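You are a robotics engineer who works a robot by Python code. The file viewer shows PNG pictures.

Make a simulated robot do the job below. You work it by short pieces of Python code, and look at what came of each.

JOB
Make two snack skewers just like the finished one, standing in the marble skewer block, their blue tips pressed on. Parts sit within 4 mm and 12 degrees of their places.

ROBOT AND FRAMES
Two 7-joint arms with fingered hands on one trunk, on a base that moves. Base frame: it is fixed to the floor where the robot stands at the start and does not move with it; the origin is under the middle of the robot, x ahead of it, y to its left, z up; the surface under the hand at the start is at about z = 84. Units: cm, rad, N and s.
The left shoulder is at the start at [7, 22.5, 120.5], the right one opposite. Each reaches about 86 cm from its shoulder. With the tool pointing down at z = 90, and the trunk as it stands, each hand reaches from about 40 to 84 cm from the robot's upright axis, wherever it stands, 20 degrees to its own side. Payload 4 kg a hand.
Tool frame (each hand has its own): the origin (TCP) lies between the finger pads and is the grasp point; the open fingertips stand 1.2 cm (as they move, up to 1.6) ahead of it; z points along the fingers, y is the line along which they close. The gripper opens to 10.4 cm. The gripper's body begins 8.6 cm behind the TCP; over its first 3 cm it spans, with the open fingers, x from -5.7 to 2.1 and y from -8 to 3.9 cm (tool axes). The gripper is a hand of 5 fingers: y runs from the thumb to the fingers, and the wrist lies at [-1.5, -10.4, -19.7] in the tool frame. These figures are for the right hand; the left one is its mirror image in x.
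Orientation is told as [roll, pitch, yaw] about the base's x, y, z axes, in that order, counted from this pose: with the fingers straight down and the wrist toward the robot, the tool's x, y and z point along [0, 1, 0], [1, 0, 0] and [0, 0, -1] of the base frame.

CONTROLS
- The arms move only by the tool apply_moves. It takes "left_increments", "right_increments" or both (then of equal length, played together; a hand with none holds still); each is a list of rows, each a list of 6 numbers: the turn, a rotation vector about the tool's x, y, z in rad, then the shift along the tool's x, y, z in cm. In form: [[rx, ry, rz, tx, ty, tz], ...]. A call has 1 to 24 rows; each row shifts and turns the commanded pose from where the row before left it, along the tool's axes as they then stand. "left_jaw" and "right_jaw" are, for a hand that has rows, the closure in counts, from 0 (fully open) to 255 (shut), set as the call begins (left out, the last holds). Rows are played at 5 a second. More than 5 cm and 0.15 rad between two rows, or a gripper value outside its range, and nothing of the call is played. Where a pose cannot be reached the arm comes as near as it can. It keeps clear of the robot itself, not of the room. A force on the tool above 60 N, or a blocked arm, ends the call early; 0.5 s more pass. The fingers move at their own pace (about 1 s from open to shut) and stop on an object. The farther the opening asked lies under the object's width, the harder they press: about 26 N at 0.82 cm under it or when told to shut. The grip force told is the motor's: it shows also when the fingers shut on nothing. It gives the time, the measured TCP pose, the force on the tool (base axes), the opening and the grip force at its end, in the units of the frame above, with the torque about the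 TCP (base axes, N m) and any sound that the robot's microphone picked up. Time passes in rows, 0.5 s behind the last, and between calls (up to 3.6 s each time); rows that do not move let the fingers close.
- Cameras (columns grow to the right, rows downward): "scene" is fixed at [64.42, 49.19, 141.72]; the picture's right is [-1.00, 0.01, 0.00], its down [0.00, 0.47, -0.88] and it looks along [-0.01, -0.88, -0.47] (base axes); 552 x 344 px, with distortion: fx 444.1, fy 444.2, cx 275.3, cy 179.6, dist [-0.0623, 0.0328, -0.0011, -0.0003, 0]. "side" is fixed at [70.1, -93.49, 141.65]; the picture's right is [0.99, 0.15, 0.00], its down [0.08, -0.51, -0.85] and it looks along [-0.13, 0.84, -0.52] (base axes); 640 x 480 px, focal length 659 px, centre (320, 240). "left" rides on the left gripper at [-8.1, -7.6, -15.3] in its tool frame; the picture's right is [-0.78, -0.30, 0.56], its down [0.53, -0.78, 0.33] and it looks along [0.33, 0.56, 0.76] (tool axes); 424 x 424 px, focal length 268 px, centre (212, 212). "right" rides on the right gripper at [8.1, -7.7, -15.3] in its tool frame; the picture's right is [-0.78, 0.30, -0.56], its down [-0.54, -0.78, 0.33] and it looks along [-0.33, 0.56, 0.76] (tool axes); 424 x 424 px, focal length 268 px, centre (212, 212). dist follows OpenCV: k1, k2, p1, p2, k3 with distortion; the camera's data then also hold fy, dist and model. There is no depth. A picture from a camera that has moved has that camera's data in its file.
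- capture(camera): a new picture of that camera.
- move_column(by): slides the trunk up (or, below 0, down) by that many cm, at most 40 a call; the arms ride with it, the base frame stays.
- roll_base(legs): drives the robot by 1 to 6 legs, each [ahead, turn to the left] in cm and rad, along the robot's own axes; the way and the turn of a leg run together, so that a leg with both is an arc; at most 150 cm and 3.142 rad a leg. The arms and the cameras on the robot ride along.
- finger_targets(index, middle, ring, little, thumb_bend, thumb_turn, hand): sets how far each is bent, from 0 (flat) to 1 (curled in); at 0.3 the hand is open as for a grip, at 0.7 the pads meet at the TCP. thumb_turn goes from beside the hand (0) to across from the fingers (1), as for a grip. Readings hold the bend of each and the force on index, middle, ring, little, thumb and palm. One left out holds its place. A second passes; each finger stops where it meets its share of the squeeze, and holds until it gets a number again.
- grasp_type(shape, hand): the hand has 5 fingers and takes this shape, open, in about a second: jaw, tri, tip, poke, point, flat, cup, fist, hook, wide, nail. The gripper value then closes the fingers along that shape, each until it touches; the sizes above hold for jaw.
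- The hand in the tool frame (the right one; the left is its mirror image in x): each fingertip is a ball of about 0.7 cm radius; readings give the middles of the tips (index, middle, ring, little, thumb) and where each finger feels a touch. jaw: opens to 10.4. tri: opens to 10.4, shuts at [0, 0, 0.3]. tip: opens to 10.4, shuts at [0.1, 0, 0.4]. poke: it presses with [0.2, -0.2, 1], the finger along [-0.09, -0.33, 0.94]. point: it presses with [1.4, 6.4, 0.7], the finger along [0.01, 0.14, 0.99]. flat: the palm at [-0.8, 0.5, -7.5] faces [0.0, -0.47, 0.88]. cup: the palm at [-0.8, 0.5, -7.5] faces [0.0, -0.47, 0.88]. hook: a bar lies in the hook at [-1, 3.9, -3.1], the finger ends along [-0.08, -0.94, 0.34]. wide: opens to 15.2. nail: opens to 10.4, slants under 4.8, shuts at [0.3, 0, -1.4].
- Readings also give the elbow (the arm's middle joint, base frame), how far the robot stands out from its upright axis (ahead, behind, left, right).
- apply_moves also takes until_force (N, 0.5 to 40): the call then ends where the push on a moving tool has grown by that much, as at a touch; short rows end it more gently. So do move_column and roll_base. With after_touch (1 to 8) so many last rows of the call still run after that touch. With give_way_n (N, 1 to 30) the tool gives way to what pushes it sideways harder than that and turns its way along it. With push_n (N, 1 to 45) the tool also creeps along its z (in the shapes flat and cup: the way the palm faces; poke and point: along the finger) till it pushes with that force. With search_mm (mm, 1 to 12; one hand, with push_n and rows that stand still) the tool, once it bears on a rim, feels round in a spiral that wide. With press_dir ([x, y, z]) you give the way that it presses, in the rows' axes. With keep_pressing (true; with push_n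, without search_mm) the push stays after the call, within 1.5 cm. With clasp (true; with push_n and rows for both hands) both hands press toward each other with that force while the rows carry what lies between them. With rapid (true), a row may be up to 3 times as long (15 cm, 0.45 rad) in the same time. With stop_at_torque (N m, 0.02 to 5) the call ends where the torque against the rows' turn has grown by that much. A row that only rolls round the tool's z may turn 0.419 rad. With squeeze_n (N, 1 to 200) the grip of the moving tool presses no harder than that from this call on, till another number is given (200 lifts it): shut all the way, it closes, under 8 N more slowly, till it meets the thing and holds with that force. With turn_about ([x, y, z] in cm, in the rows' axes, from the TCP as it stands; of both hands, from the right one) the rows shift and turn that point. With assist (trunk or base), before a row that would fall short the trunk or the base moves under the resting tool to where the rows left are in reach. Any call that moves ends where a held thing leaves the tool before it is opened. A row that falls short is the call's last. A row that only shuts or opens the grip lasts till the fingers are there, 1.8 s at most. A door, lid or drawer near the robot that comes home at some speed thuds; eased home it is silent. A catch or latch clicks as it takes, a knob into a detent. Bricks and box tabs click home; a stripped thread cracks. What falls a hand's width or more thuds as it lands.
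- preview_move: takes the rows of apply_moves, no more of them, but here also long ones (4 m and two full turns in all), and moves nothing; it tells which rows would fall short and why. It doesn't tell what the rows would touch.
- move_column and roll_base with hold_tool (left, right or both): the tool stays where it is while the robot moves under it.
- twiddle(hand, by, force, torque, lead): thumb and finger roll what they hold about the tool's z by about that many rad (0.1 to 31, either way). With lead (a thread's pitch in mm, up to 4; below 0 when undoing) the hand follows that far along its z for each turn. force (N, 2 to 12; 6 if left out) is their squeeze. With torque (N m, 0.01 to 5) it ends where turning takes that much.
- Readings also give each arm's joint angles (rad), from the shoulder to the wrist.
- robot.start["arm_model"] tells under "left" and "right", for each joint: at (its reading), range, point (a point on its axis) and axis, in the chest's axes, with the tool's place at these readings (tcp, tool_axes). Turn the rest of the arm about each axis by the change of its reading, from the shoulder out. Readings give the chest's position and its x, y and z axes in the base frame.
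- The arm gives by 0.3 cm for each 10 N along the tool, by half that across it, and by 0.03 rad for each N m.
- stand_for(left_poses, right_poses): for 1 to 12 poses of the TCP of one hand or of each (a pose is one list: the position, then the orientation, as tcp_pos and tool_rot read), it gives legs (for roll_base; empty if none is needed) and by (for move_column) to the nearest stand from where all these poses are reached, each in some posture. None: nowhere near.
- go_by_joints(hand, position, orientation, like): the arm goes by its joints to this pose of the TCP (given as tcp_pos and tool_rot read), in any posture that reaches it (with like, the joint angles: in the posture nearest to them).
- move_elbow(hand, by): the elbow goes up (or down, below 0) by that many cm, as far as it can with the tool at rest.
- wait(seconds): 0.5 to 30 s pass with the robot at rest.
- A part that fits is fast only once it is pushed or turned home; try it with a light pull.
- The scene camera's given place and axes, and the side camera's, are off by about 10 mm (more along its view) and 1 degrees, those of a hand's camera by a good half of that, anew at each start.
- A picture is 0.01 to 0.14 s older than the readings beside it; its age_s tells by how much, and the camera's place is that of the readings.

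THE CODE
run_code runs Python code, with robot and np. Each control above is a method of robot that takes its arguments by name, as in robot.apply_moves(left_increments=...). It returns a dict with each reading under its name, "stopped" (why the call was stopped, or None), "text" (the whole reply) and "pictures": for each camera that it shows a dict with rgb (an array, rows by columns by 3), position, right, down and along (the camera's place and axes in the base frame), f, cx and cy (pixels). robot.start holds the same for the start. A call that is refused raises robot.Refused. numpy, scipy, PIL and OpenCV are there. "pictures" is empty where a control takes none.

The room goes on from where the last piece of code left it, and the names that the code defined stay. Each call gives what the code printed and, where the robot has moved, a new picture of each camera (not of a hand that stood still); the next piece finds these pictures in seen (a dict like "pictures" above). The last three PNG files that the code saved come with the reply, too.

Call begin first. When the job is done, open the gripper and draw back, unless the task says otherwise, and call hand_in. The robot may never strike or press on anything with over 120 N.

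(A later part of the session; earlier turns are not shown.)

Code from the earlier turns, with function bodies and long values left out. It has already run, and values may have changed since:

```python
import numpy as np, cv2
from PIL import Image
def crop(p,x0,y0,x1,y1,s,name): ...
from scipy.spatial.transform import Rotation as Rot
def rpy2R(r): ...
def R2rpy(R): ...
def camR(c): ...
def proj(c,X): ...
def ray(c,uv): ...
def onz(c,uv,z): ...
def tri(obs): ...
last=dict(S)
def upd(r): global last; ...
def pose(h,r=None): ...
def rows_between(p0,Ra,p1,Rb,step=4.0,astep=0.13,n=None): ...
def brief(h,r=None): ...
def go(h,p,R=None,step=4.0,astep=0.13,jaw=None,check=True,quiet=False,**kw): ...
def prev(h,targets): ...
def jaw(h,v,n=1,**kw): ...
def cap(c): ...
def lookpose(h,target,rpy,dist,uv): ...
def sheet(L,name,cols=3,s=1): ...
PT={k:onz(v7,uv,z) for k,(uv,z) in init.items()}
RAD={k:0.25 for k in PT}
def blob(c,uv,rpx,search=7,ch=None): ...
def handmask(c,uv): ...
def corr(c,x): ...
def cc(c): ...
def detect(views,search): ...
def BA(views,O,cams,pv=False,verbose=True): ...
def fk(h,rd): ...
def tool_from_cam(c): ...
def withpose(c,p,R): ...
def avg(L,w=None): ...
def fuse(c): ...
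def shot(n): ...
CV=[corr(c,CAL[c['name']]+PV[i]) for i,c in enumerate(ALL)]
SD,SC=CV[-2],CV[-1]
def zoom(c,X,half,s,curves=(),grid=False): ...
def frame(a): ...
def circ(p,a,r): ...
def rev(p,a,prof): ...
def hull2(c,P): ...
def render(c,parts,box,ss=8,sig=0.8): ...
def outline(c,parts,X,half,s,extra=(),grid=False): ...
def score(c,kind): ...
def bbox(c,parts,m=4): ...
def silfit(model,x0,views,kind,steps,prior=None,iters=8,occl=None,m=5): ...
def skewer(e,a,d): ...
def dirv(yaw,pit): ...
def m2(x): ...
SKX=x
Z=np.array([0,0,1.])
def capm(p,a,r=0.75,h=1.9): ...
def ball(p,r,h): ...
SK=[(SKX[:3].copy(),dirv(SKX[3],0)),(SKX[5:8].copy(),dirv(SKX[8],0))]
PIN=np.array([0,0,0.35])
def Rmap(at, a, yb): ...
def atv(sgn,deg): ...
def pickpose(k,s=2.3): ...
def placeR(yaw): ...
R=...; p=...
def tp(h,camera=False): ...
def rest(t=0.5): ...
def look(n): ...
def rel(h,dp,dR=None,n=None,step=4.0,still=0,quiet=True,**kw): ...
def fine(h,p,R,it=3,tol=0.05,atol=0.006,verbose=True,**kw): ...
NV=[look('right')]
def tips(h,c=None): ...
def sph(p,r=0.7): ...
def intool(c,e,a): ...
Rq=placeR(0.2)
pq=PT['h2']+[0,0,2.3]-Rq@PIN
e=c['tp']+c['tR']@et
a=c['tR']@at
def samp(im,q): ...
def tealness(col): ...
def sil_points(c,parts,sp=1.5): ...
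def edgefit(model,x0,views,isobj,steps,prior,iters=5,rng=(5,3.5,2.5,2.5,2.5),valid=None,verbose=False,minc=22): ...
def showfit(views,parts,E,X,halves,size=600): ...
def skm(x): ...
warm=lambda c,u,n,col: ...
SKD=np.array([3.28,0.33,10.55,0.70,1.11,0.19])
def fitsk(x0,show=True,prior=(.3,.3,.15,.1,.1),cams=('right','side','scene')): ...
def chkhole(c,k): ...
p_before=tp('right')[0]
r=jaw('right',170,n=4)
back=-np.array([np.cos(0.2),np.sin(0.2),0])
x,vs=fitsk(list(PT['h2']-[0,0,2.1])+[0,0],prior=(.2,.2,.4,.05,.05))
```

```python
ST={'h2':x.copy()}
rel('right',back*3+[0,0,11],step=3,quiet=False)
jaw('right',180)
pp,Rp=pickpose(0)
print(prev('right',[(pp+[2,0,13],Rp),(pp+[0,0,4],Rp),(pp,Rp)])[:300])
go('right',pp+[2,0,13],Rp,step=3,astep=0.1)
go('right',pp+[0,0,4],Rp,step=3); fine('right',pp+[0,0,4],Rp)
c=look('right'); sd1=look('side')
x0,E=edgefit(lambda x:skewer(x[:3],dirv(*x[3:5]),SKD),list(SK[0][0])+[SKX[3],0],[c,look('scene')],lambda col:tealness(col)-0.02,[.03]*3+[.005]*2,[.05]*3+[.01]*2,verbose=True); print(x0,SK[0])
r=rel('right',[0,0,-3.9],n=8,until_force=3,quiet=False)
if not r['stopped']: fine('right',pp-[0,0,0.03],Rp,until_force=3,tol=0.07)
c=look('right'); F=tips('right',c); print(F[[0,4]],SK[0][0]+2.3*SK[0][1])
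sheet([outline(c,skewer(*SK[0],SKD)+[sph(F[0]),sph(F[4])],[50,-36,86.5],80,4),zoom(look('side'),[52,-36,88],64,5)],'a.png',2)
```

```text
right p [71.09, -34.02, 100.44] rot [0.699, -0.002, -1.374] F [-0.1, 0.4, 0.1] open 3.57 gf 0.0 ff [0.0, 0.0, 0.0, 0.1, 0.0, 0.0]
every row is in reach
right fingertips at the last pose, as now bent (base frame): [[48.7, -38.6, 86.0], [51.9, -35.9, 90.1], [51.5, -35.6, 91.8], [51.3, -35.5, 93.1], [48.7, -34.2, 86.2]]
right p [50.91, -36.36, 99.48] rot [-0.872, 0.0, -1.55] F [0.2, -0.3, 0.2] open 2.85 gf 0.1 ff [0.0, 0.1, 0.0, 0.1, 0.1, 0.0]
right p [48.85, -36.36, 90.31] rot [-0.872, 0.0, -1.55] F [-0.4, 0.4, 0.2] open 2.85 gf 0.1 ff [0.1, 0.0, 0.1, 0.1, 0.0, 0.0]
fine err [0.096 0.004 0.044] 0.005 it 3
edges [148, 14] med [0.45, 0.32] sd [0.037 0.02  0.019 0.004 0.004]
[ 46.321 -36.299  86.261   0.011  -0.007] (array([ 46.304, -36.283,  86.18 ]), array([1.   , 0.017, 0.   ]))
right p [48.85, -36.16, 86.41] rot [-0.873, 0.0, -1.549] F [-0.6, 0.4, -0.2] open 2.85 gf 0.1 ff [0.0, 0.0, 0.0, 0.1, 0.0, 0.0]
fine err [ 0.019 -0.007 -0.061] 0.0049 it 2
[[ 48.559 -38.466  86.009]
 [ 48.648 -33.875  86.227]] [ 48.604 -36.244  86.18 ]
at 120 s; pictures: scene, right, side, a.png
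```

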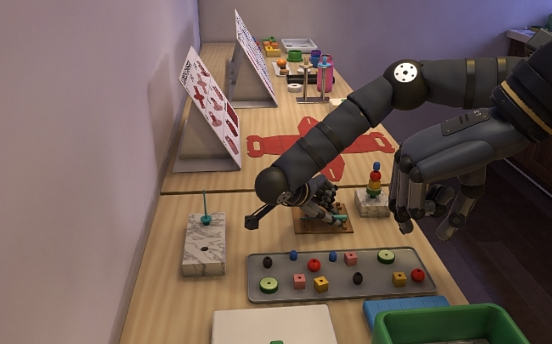

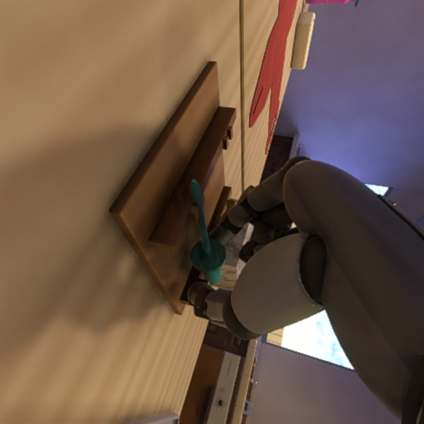

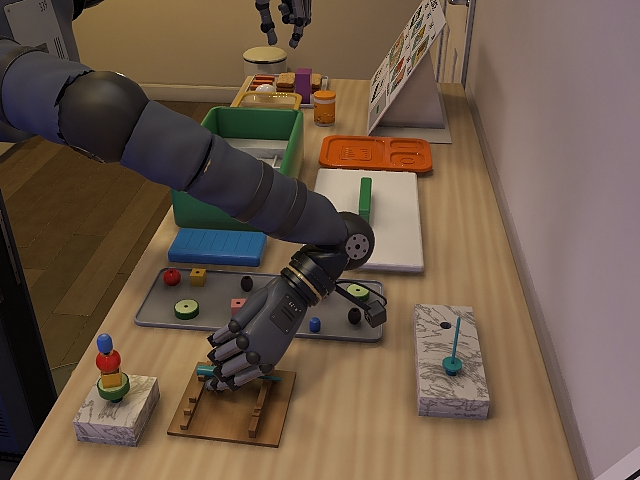

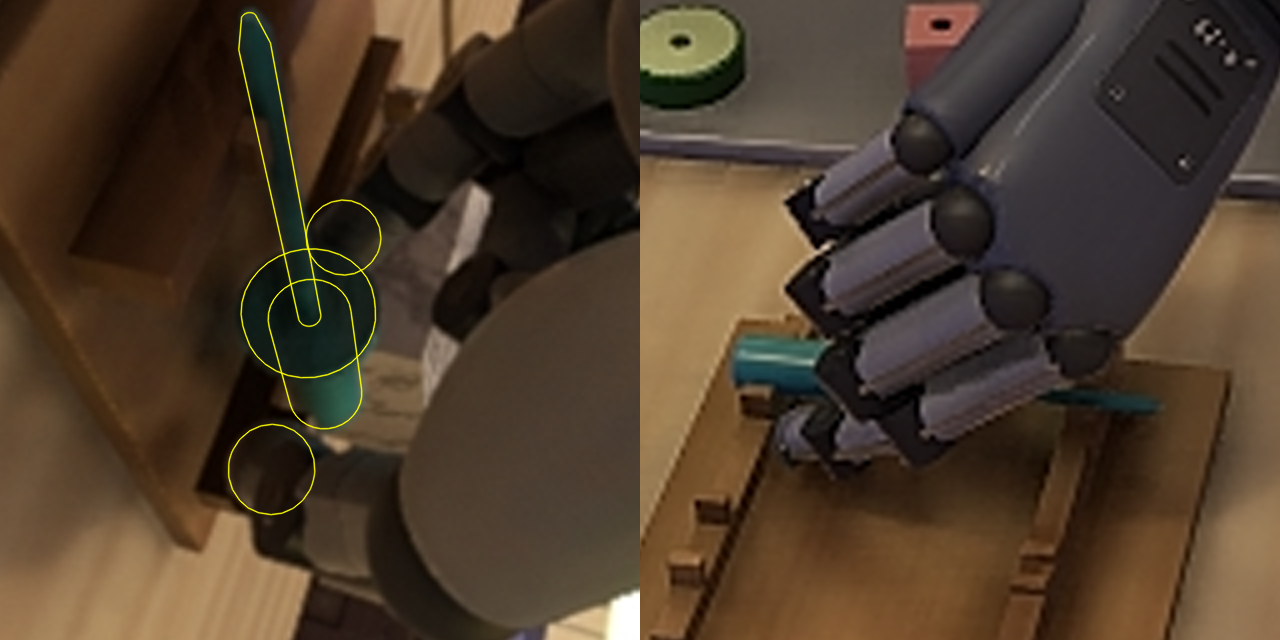

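```python
r=jaw('right',255,n=6,squeeze_n=10); brief('right'); print(last['right_touch'])
c0=look('right'); et,at=intool(c0,*SK[0]); print(et,at)
assert 0.8<last['right_opening']<1.5
rel('right',[0,0,2.4],n=6,quiet=False); rel('right',[2,0,11],step=2,quiet=False)
assert last['right_finger forces'][0]>5 and last['right_opening']>0.8
Rq=placeR(0.2); pq=PT['h1']+[0,0,2.3]-Rq@PIN
go('right',pq+[-3,0,13],Rq,step=2,astep=0.08)
go('right',pq+[0,0,3],Rq,step=1.5); rest()
p,R=tp('right'); e=p+R@et; a=R@at
x,vs=fitsk(list(e+[0,0,0.1])+[a[0],a[1]]); print(x,x[:3]-PT['h1'])
```

```text
right p [48.79, -36.3, 86.44] rot [-0.875, 0.002, -1.558] F [0.7, 0.2, 0.4] open 1.04 gf 4.4 ff [4.3, 0.1, 0.0, 0.0, 4.1, 0.1]
[[0.11, 0.63, 0.26], None, None, None, [0.13, -0.91, 0.17]]
[-1.433  0.013  2.102] [ 0.641 -0.004 -0.767]
right p [49.01, -36.21, 88.94] rot [-0.875, 0.002, -1.558] F [-1.0, 0.2, 0.3] open 1.04 gf 5.3 ff [4.1, 0.1, 0.0, 0.0, 3.9, 0.1]
right p [50.91, -36.14, 100.02] rot [-0.875, 0.002, -1.558] F [0.5, 0.4, -0.1] open 1.08 gf 4.7 ff [4.5, 0.0, 0.0, 0.0, 4.5, 0.0]
Traceback (most recent call last):
  File "code27", line 6, in <module>
    assert last['right_finger forces'][0]>5 and last['right_opening']>0.8
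           ^^^^^^^^^^^^^^^^^^^^^^^^^^^^^^^^^^^^^^^^^^^^^^^^^^^^^^^^^^^^^^
AssertionError
at 125 s; pictures: scene, right, side
```

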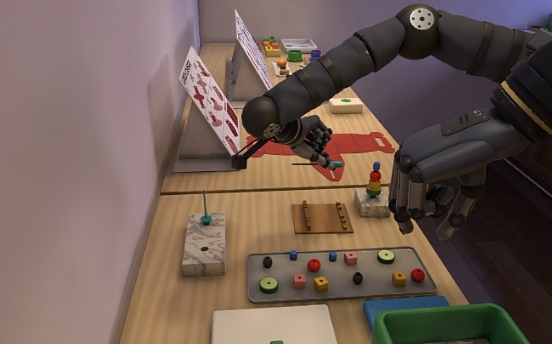

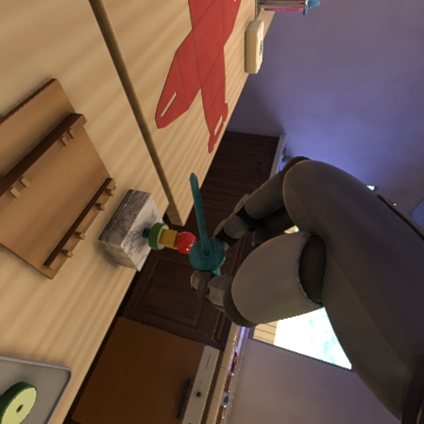

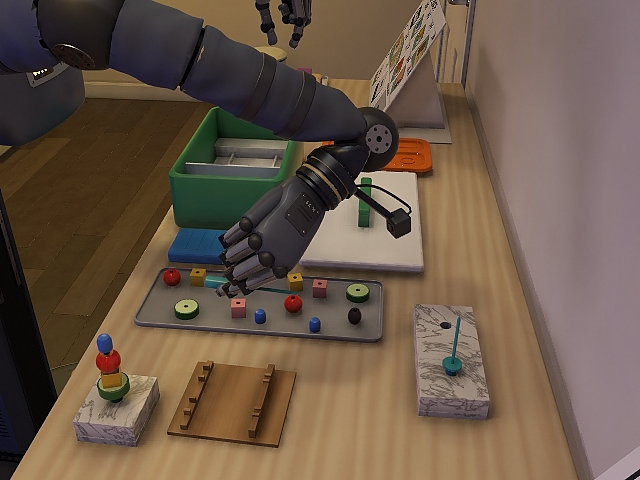

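```python
c1=look('right'); rest(2); c2=look('right'); brief('right'); print(last['right_touch'],last['right_fingertips'])
e=c2['tp']+c2['tR']@et; a=c2['tR']@at; M=skewer(e,a,SKD)
sheet([outline(c0,skewer(*SK[0],SKD),[205,235],70,4),outline(c1,M,[205,235],70,4),outline(c2,M,[205,235],70,4),outline(look('scene'),M,e+5*a,35,8)],'b.png',2)
```

```text
right p [50.91, -36.14, 99.98] rot [-0.875, 0.0, -1.558] F [0.3, 0.3, -0.7] open 1.14 gf 4.7 ff [4.2, 0.0, 0.0, 0.0, 4.1, 0.0]
[[0.13, 0.58, 0.27], None, None, None, [0.14, -0.77, 0.34]] [[0.12, 1.13, 0.42], [-0.86, -0.3, -5.59], [-2.51, -0.63, -6.34], [-3.58, -0.71, -6.89], [0.07, -1.41, 0.36]]
at 127 s; pictures: scene, side, b.png
```

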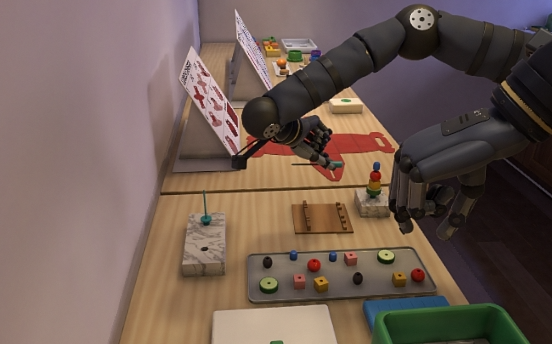

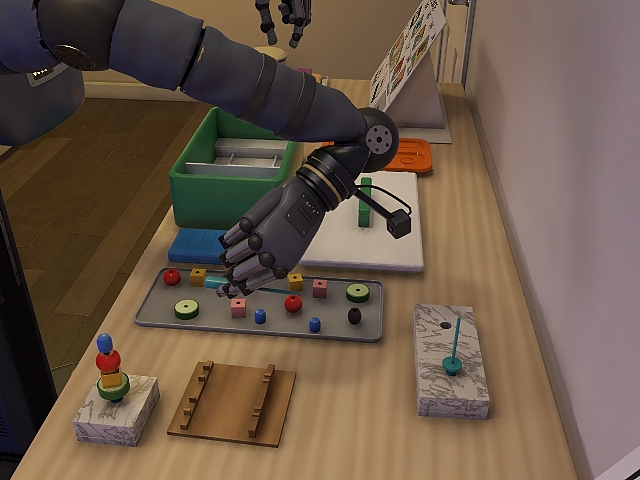

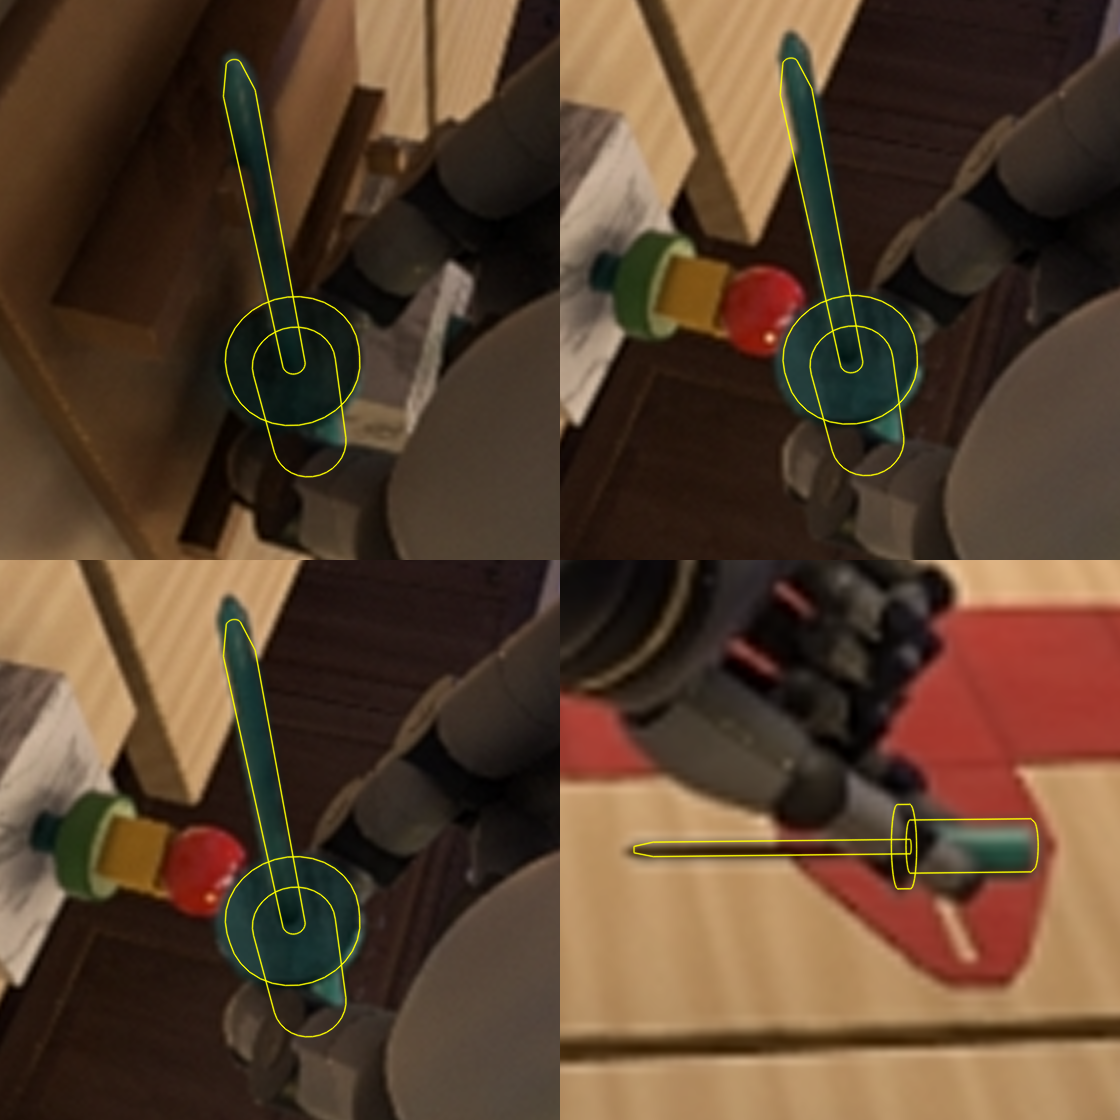

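```python
Rq=placeR(0.2); pq=PT['h1']+[0,0,2.3]-Rq@PIN
go('right',pq+[-3,0,13],Rq,step=1.5,astep=0.07)
go('right',pq+[0,0,3],Rq,step=1.5); rest()
p,R=tp('right'); e=p+R@et; a=R@at
x,vs=fitsk(list(e+[0,0,0.1])+[a[0],a[1]-0.02]); print(x,x[:3]-PT['h1'])
```

```text
right p [73.57, -23.68, 102.72] rot [0.698, 0.005, -1.369] F [-0.4, 0.2, -0.1] open 1.24 gf 4.6 ff [3.9, 0.0, 0.0, 0.1, 4.1, 0.0]
right p [76.43, -23.72, 92.8] rot [0.696, -0.004, -1.371] F [-0.8, 0.1, 0.0] open 1.11 gf 4.3 ff [4.2, 0.0, 0.0, 0.0, 4.0, 0.0]
edges [130, 82, 22] med [0.2, 0.13, 0.28] sd [0.015 0.02  0.017 0.002 0.003]
[ 76.585 -23.538  90.36    0.025  -0.018] [-0.03   0.064  3.121]
at 134 s; pictures: scene, right, side, a.png
```

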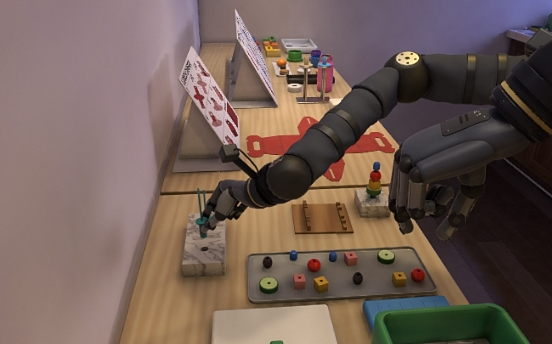

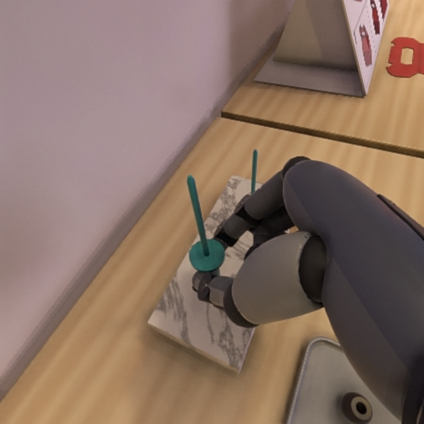

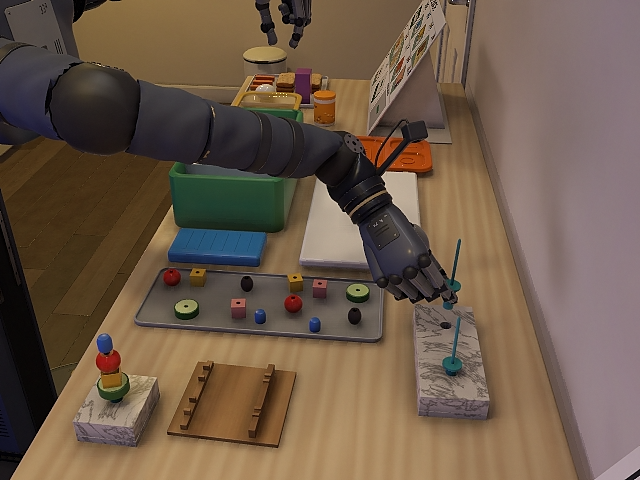

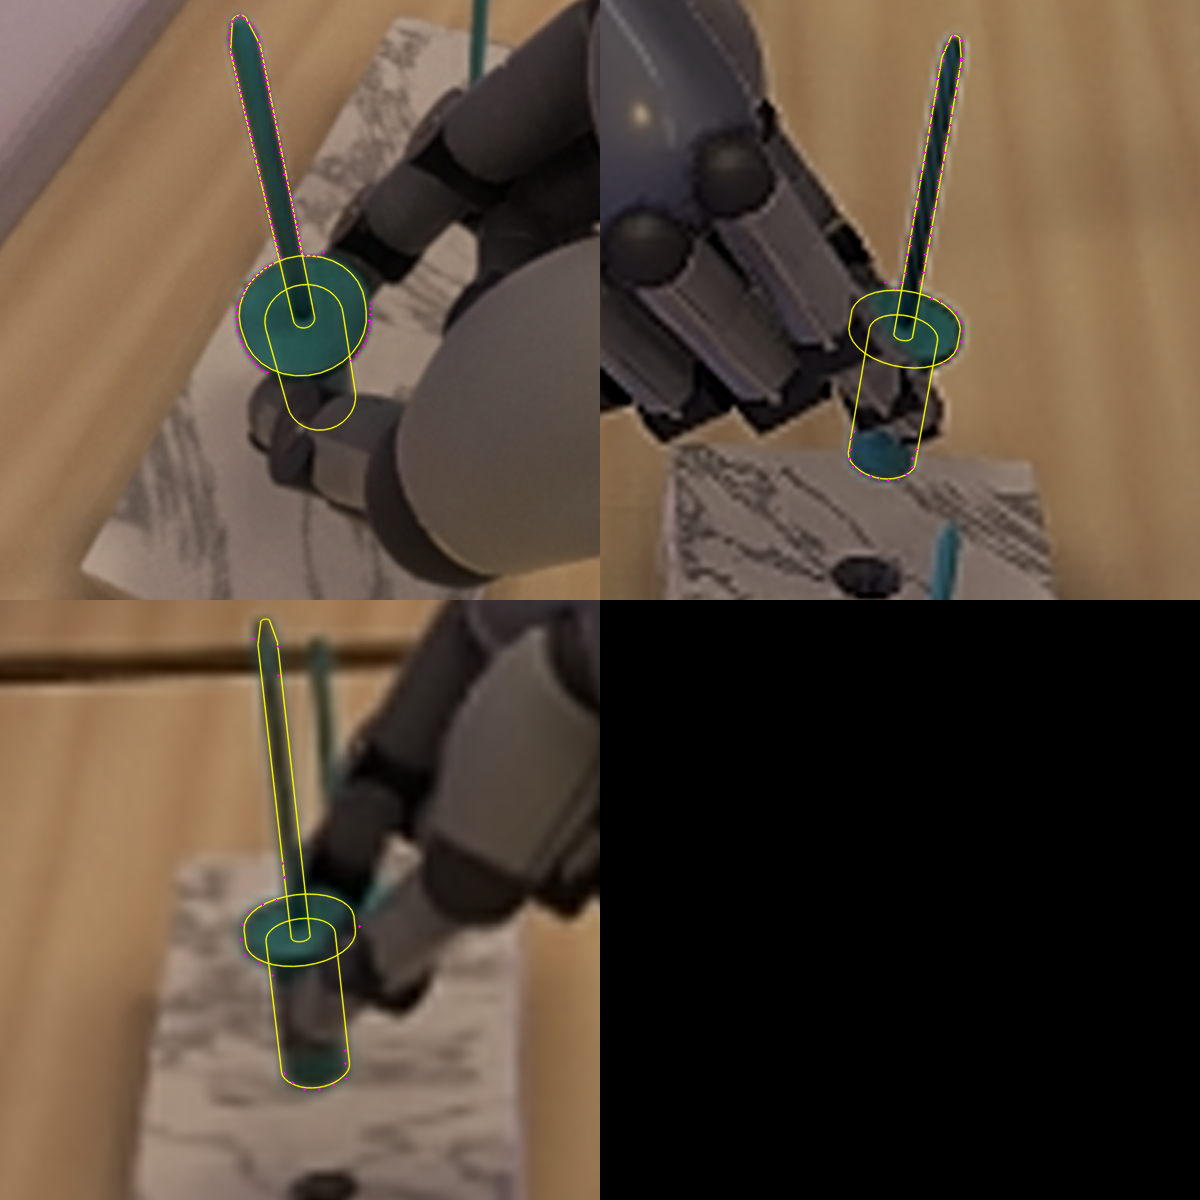

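```python
def alignR(a):
    a=np.array(a,float)/np.linalg.norm(a); v=np.cross(a,Z); s=np.linalg.norm(v)
    return Rot.from_rotvec(v/max(s,1e-9)*np.arcsin(s)).as_matrix()
def move_obj(h,e,tgt,dR,n=5,**kw):
    p,_=tp(h); return rel(h,np.array(tgt)+dR@(p-e)-p,dR,n=n,still=2,**kw)
tgt=PT['h1']+[0,0,0.45]
move_obj('right',x[:3],tgt,alignR([x[3],x[4],1]),quiet=False)
for i in range(3):
    x,vs=fitsk(list(tgt)+[0,0]); d=x[:3]-PT['h1']; print(x,d)
    if np.hypot(d[0],d[1])<0.06: break
    rel('right',[-d[0],-d[1],0],still=2)
p_before=tp('right')[0]
if np.hypot(d[0],d[1])<0.1:
    r=rel('right',[0,0,-d[2]-1.1],n=14,until_force=2.5,quiet=False)
    rest(); print(tp('right')[0]-p_before,last['right_mean force'],last['right_touch'])
    x,vs=fitsk(list(x[:3]+tp('right')[0]-p_before)+[x[3],x[4]]); print(x,x[:3]-PT['h1'])
```

```text
right p [76.26, -23.77, 90.05] rot [0.718, -0.027, -1.369] F [0.4, 0.0, -0.6] open 1.11 gf 5.0 ff [4.0, 0.1, 0.1, 0.0, 4.0, 0.1]
edges [130, 71, 24] med [0.21, 0.11, 0.29] sd [0.017 0.025 0.022 0.002 0.003]
[ 76.618 -23.563  87.646   0.003  -0.009] [0.003 0.039 0.407]
right p [76.26, -23.91, 88.69] rot [0.718, -0.027, -1.369] F [0.9, -0.1, -0.8] open 0.97 gf 4.4 ff [3.7, 0.0, 0.0, 0.0, 3.8, 0.0]
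[-0.029 -0.082 -1.466] [0.09, 0.01, 0.07] [[0.19, 0.72, 0.28], None, None, None, [0.16, -0.85, 0.32]]
edges [119, 66, 26] med [0.17, 0.12, 0.33] sd [0.02  0.024 0.023 0.003 0.003]
[ 76.595 -23.731  86.164   0.015  -0.006] [-0.02  -0.129 -1.075]
at 140 s; pictures: scene, right, side, a.png
```

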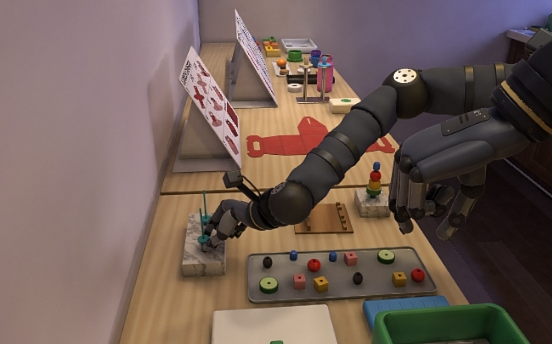

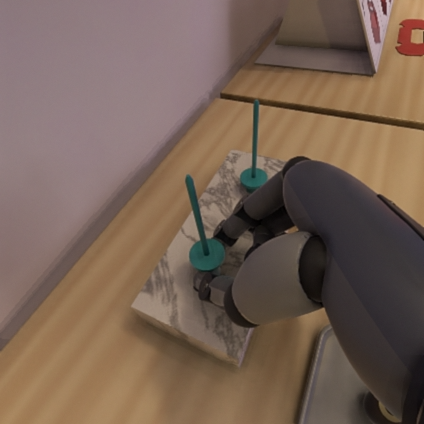

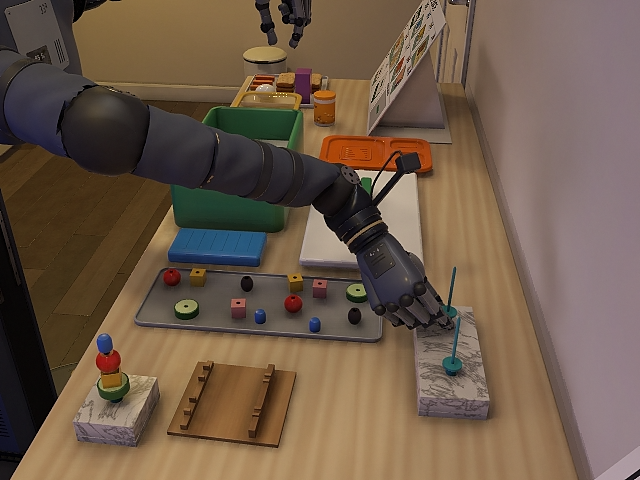

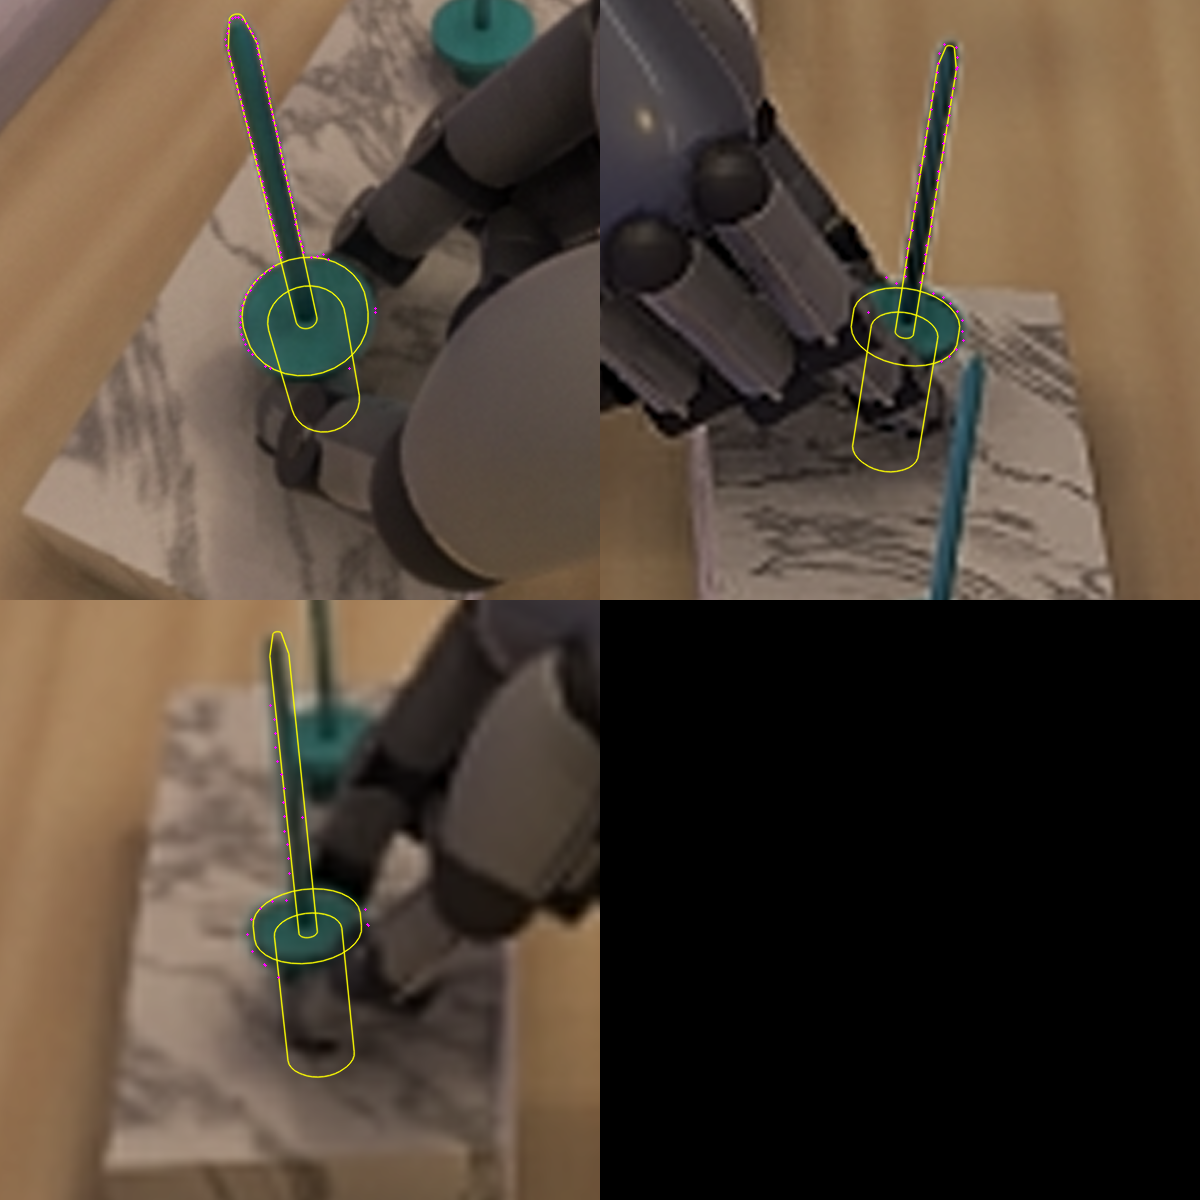

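```python
rel('right',[0,0.06,-0.1],still=1,until_force=2.5)
r=jaw('right',170,n=4); brief('right')
rel('right',back*3+[0,0,1.0],n=5,until_force=3,quiet=False)
x,vs=fitsk(list(PT['h1']-[0,0,2.15])+[0,0],prior=(.2,.2,.4,.05,.05)); print(x,x[:3]-PT['h1']); ST['h1']=x.copy()
rel('right',back*3+[0,0,11],step=3,quiet=False)
# sample cheese orientation
cs=[(CV[11],'r0'),(CV[13],'r13'),(SD,'sd'),(SC,'sc'),(NV[0],'n0'),(NV[1],'n1')]
def cube(p,yaw,a=2.0,tilt=(0,0)):
    Rm=Rot.from_rotvec([tilt[0],tilt[1],0]).as_matrix()@Rot.from_euler('z',yaw).as_matrix()
    return [np.array([[i,j,k] for i in(-1,1) for j in(-1,1) for k in(-1,1)])*a/2@Rm.T+p]
yel=lambda col:(col[...,0]-col[...,2])/(col.sum(-1)+20)-0.33
for k in('chF','chN'):
    vs=[c for c in[CV[i] for i in(0,1,2,7,8,14,19,20,21)] if (proj(c,PT[k])[0]>15).all() and (proj(c,PT[k])[0]<405).all()]
    best=[]
    for y0 in(0,0.3,-0.3):
        x,e=silfit(lambda x:cube(x[:3],x[3],x[4]),list(PT[k]-Z)+[y0,2.0],vs,lambda c:np.clip((yel(c['rgb'].astype(float))+0.33-0.08)/0.26,0,1),[.03,.03,.03,.02,.03]); best.append((e,x))
    print(k,min(best,key=lambda t:t[0]))
sheet([zoom(c,[38.87,-43.45,91],int(4*c['f']/np.linalg.norm(c['position']-[38.87,-43.45,91])),1)for c,_ in cs[:1]],'c.png',1)
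sheet([cv2.resize(zoom(c,[38.87,-43.45,91],int(4*c['f']/np.linalg.norm(c['position']-[38.87,-43.45,91])),10,[np.array([[38.87+i,-43.45+j,z] for i,j in((-1,-1),(1,-1),(1,1),(-1,1),(-1,-1))]) for z in(89.9,91.9)]),(440,440),interpolation=cv2.INTER_AREA) for c,_ in cs],'b.png',3)
```

```text
right p [76.31, -23.72, 88.56] rot [0.718, -0.027, -1.369] F [0.0, 0.4, 0.5] open 3.42 gf 0.1 ff [0.0, 0.0, 0.0, 0.0, 0.2, 0.1]
right p [73.35, -24.36, 89.4] rot [0.718, -0.027, -1.369] F [0.5, -0.3, -0.2] open 3.42 gf 0.1 ff [0.1, 0.1, 0.0, 0.1, 0.0, 0.1]
edges [126, 73, 43] med [0.19, 0.13, 0.34] sd [0.02  0.019 0.02  0.003 0.003]
[ 76.578 -23.642  85.117  -0.001  -0.001] [-0.037 -0.04  -2.123]
right p [70.31, -24.77, 100.44] rot [0.715, -0.025, -1.369] F [-0.6, 0.4, 0.0] open 3.42 gf 0.0 ff [0.0, 0.1, 0.0, 0.0, 0.0, 0.1]
chF (np.float64(0.11864060436810522), array([ 54.499, -14.823,  85.544,   0.419,   1.909]))
chN (np.float64(0.16193437139700528), array([ 39.648, -15.918,  85.504,   0.066,   1.898]))
at 145 s; pictures: scene, right, side, a.png, c.png, b.png
```

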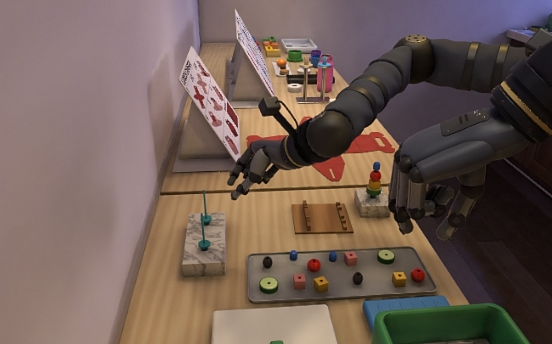

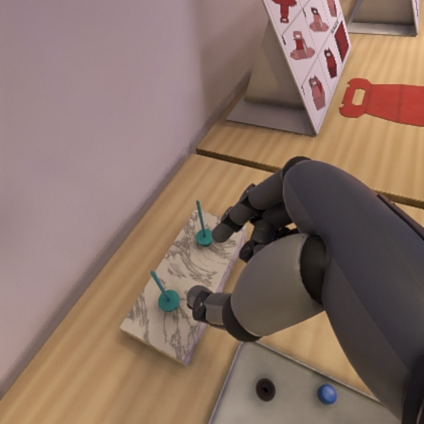

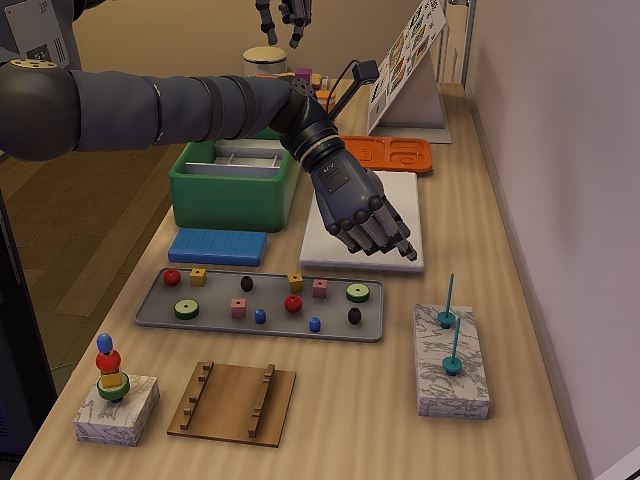

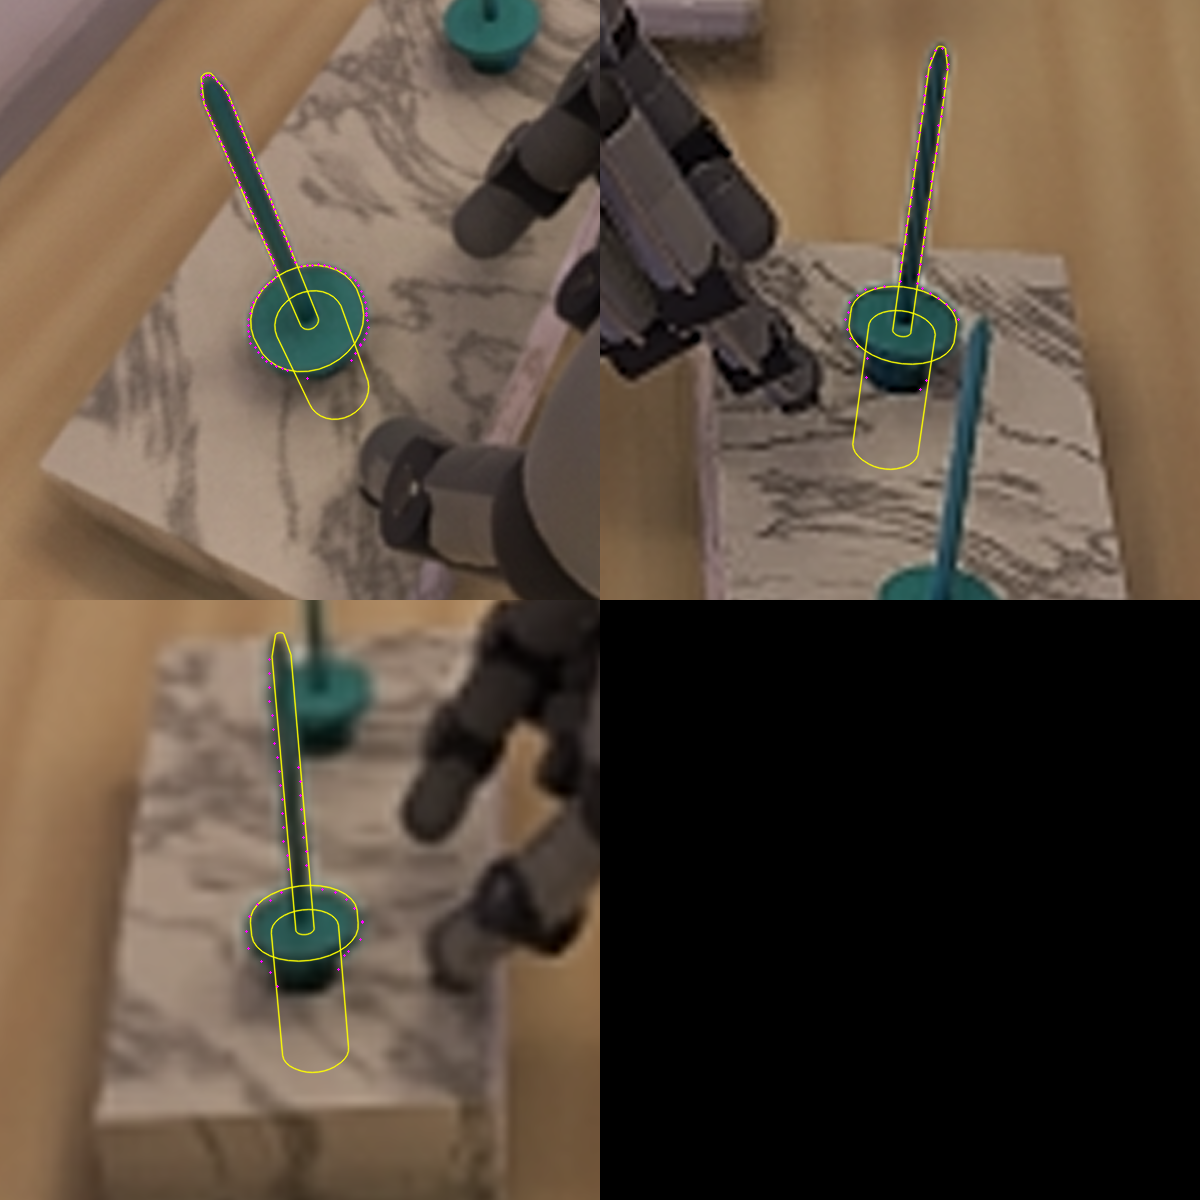

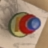

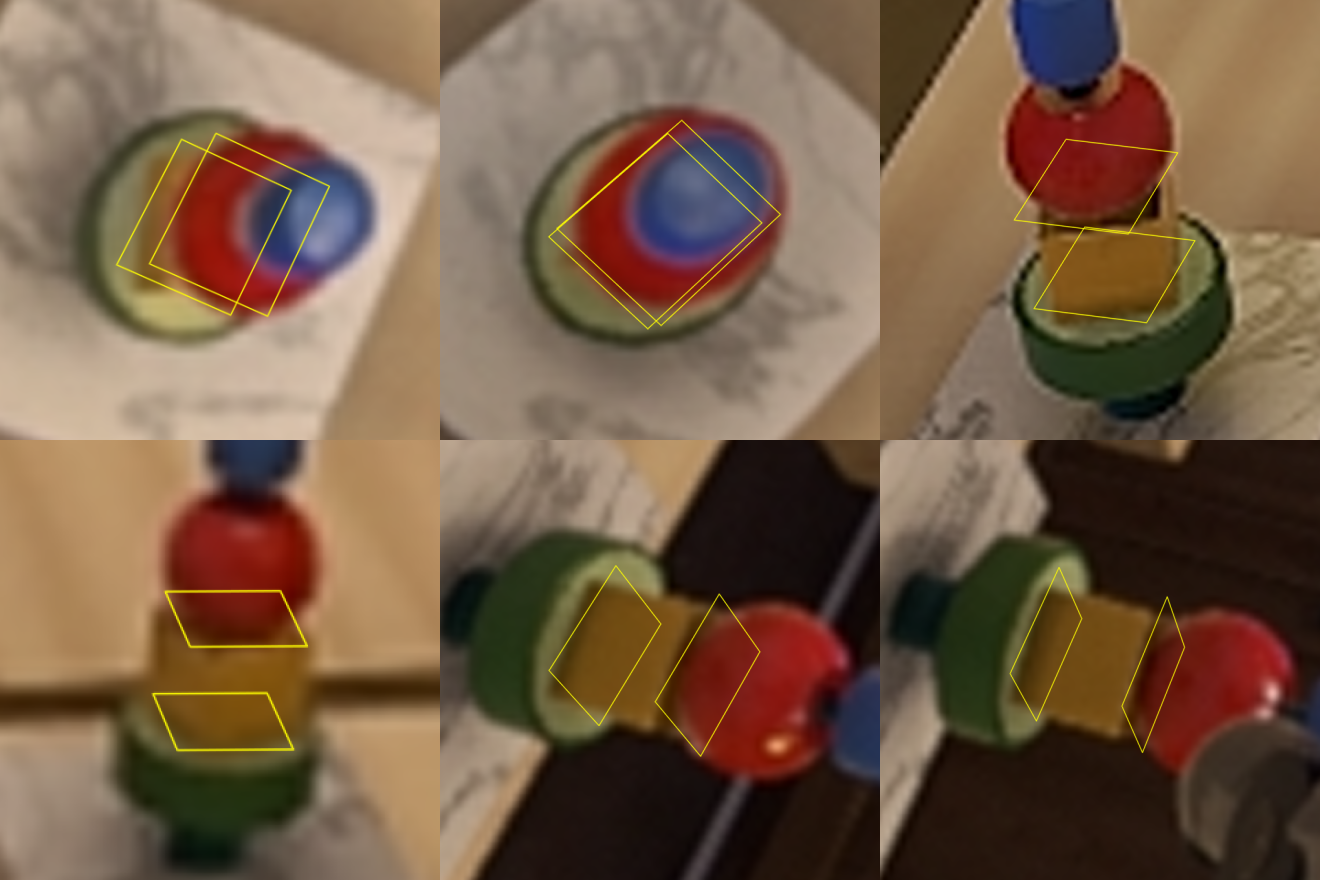

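```python
def ortho(c,x0,x1,y0,y1,z,s=30):
    xs=np.arange(x0,x1,1/s); ys=np.arange(y1,y0,-1/s); X,Y=np.meshgrid(xs,ys)
    q=proj(c,np.c_[X.ravel(),Y.ravel(),np.full(X.size,z)]).reshape(*X.shape,2).astype(np.float32)
    im=cv2.remap(c['rgb'],q[...,0],q[...,1],cv2.INTER_CUBIC)
    for x in range(int(np.ceil(x0)),int(x1)+1):
        u=int((x-x0)*s); cv2.line(im,(u,0),(u,6),(255,255,255),1)
        if x%2==0: cv2.putText(im,str(x),(u-8,18),0,0.4,(255,255,255),1)
    for y in range(int(np.ceil(y0)),int(y1)+1):
        v=int((y1-y)*s); cv2.line(im,(0,v),(6,v),(255,255,255),1)
        if y%2==0: cv2.putText(im,str(y),(8,v+4),0,0.4,(255,255,255),1)
    return im
Image.fromarray(np.vstack([ortho(CV[8],31,71,-28,-9,84.9),ortho(SD,31,71,-28,-9,84.9)])).save('a.png')
# sample cheese yaw, block yaws
vs=[SD,SC,NV[0],NV[1]]
for y0 in(0.2,0.4):
    x,E=edgefit(lambda x:cube(x[:3],x[3]),[38.87,-43.45,90.8,y0],vs,lambda col:(col[...,0]-col[...,2])/(col.sum(-1)+20)-0.3-5*np.maximum(0,(col[...,0]-col[...,1])/(col.sum(-1)+20)-0.2)-5*np.maximum(0,(col[...,1]-col[...,0])/(col.sum(-1)+20)+0.05),[.03]*3+[.02],[.1,.1,.2,.5],verbose=True,minc=12); print(x)
sheet(showfit(vs,cube(x[:3],x[3]),E,x[:3],[25,15,25,25],400),'b.png',4)
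Image.fromarray(ortho(CV[13],33,45,-50,-37,87.25,40)).save('c.png')
print('block yaw',np.arctan2(*(PT['h2']-PT['h1'])[[0,1]]*[1,-1]))
```

```text
edges [30, 10, 35, 32] med [0.2, 0.33, 0.2, 0.56] sd [0.018 0.013 0.018 0.014]
[ 38.914 -43.426  90.842   0.4  ]
edges [29, 11, 35, 32] med [0.17, 0.33, 0.19, 0.55] sd [0.018 0.013 0.018 0.014]
[ 38.916 -43.427  90.842   0.399]
block yaw 0.0734406735484485
at 145 s; pictures: a.png, b.png, c.png
```

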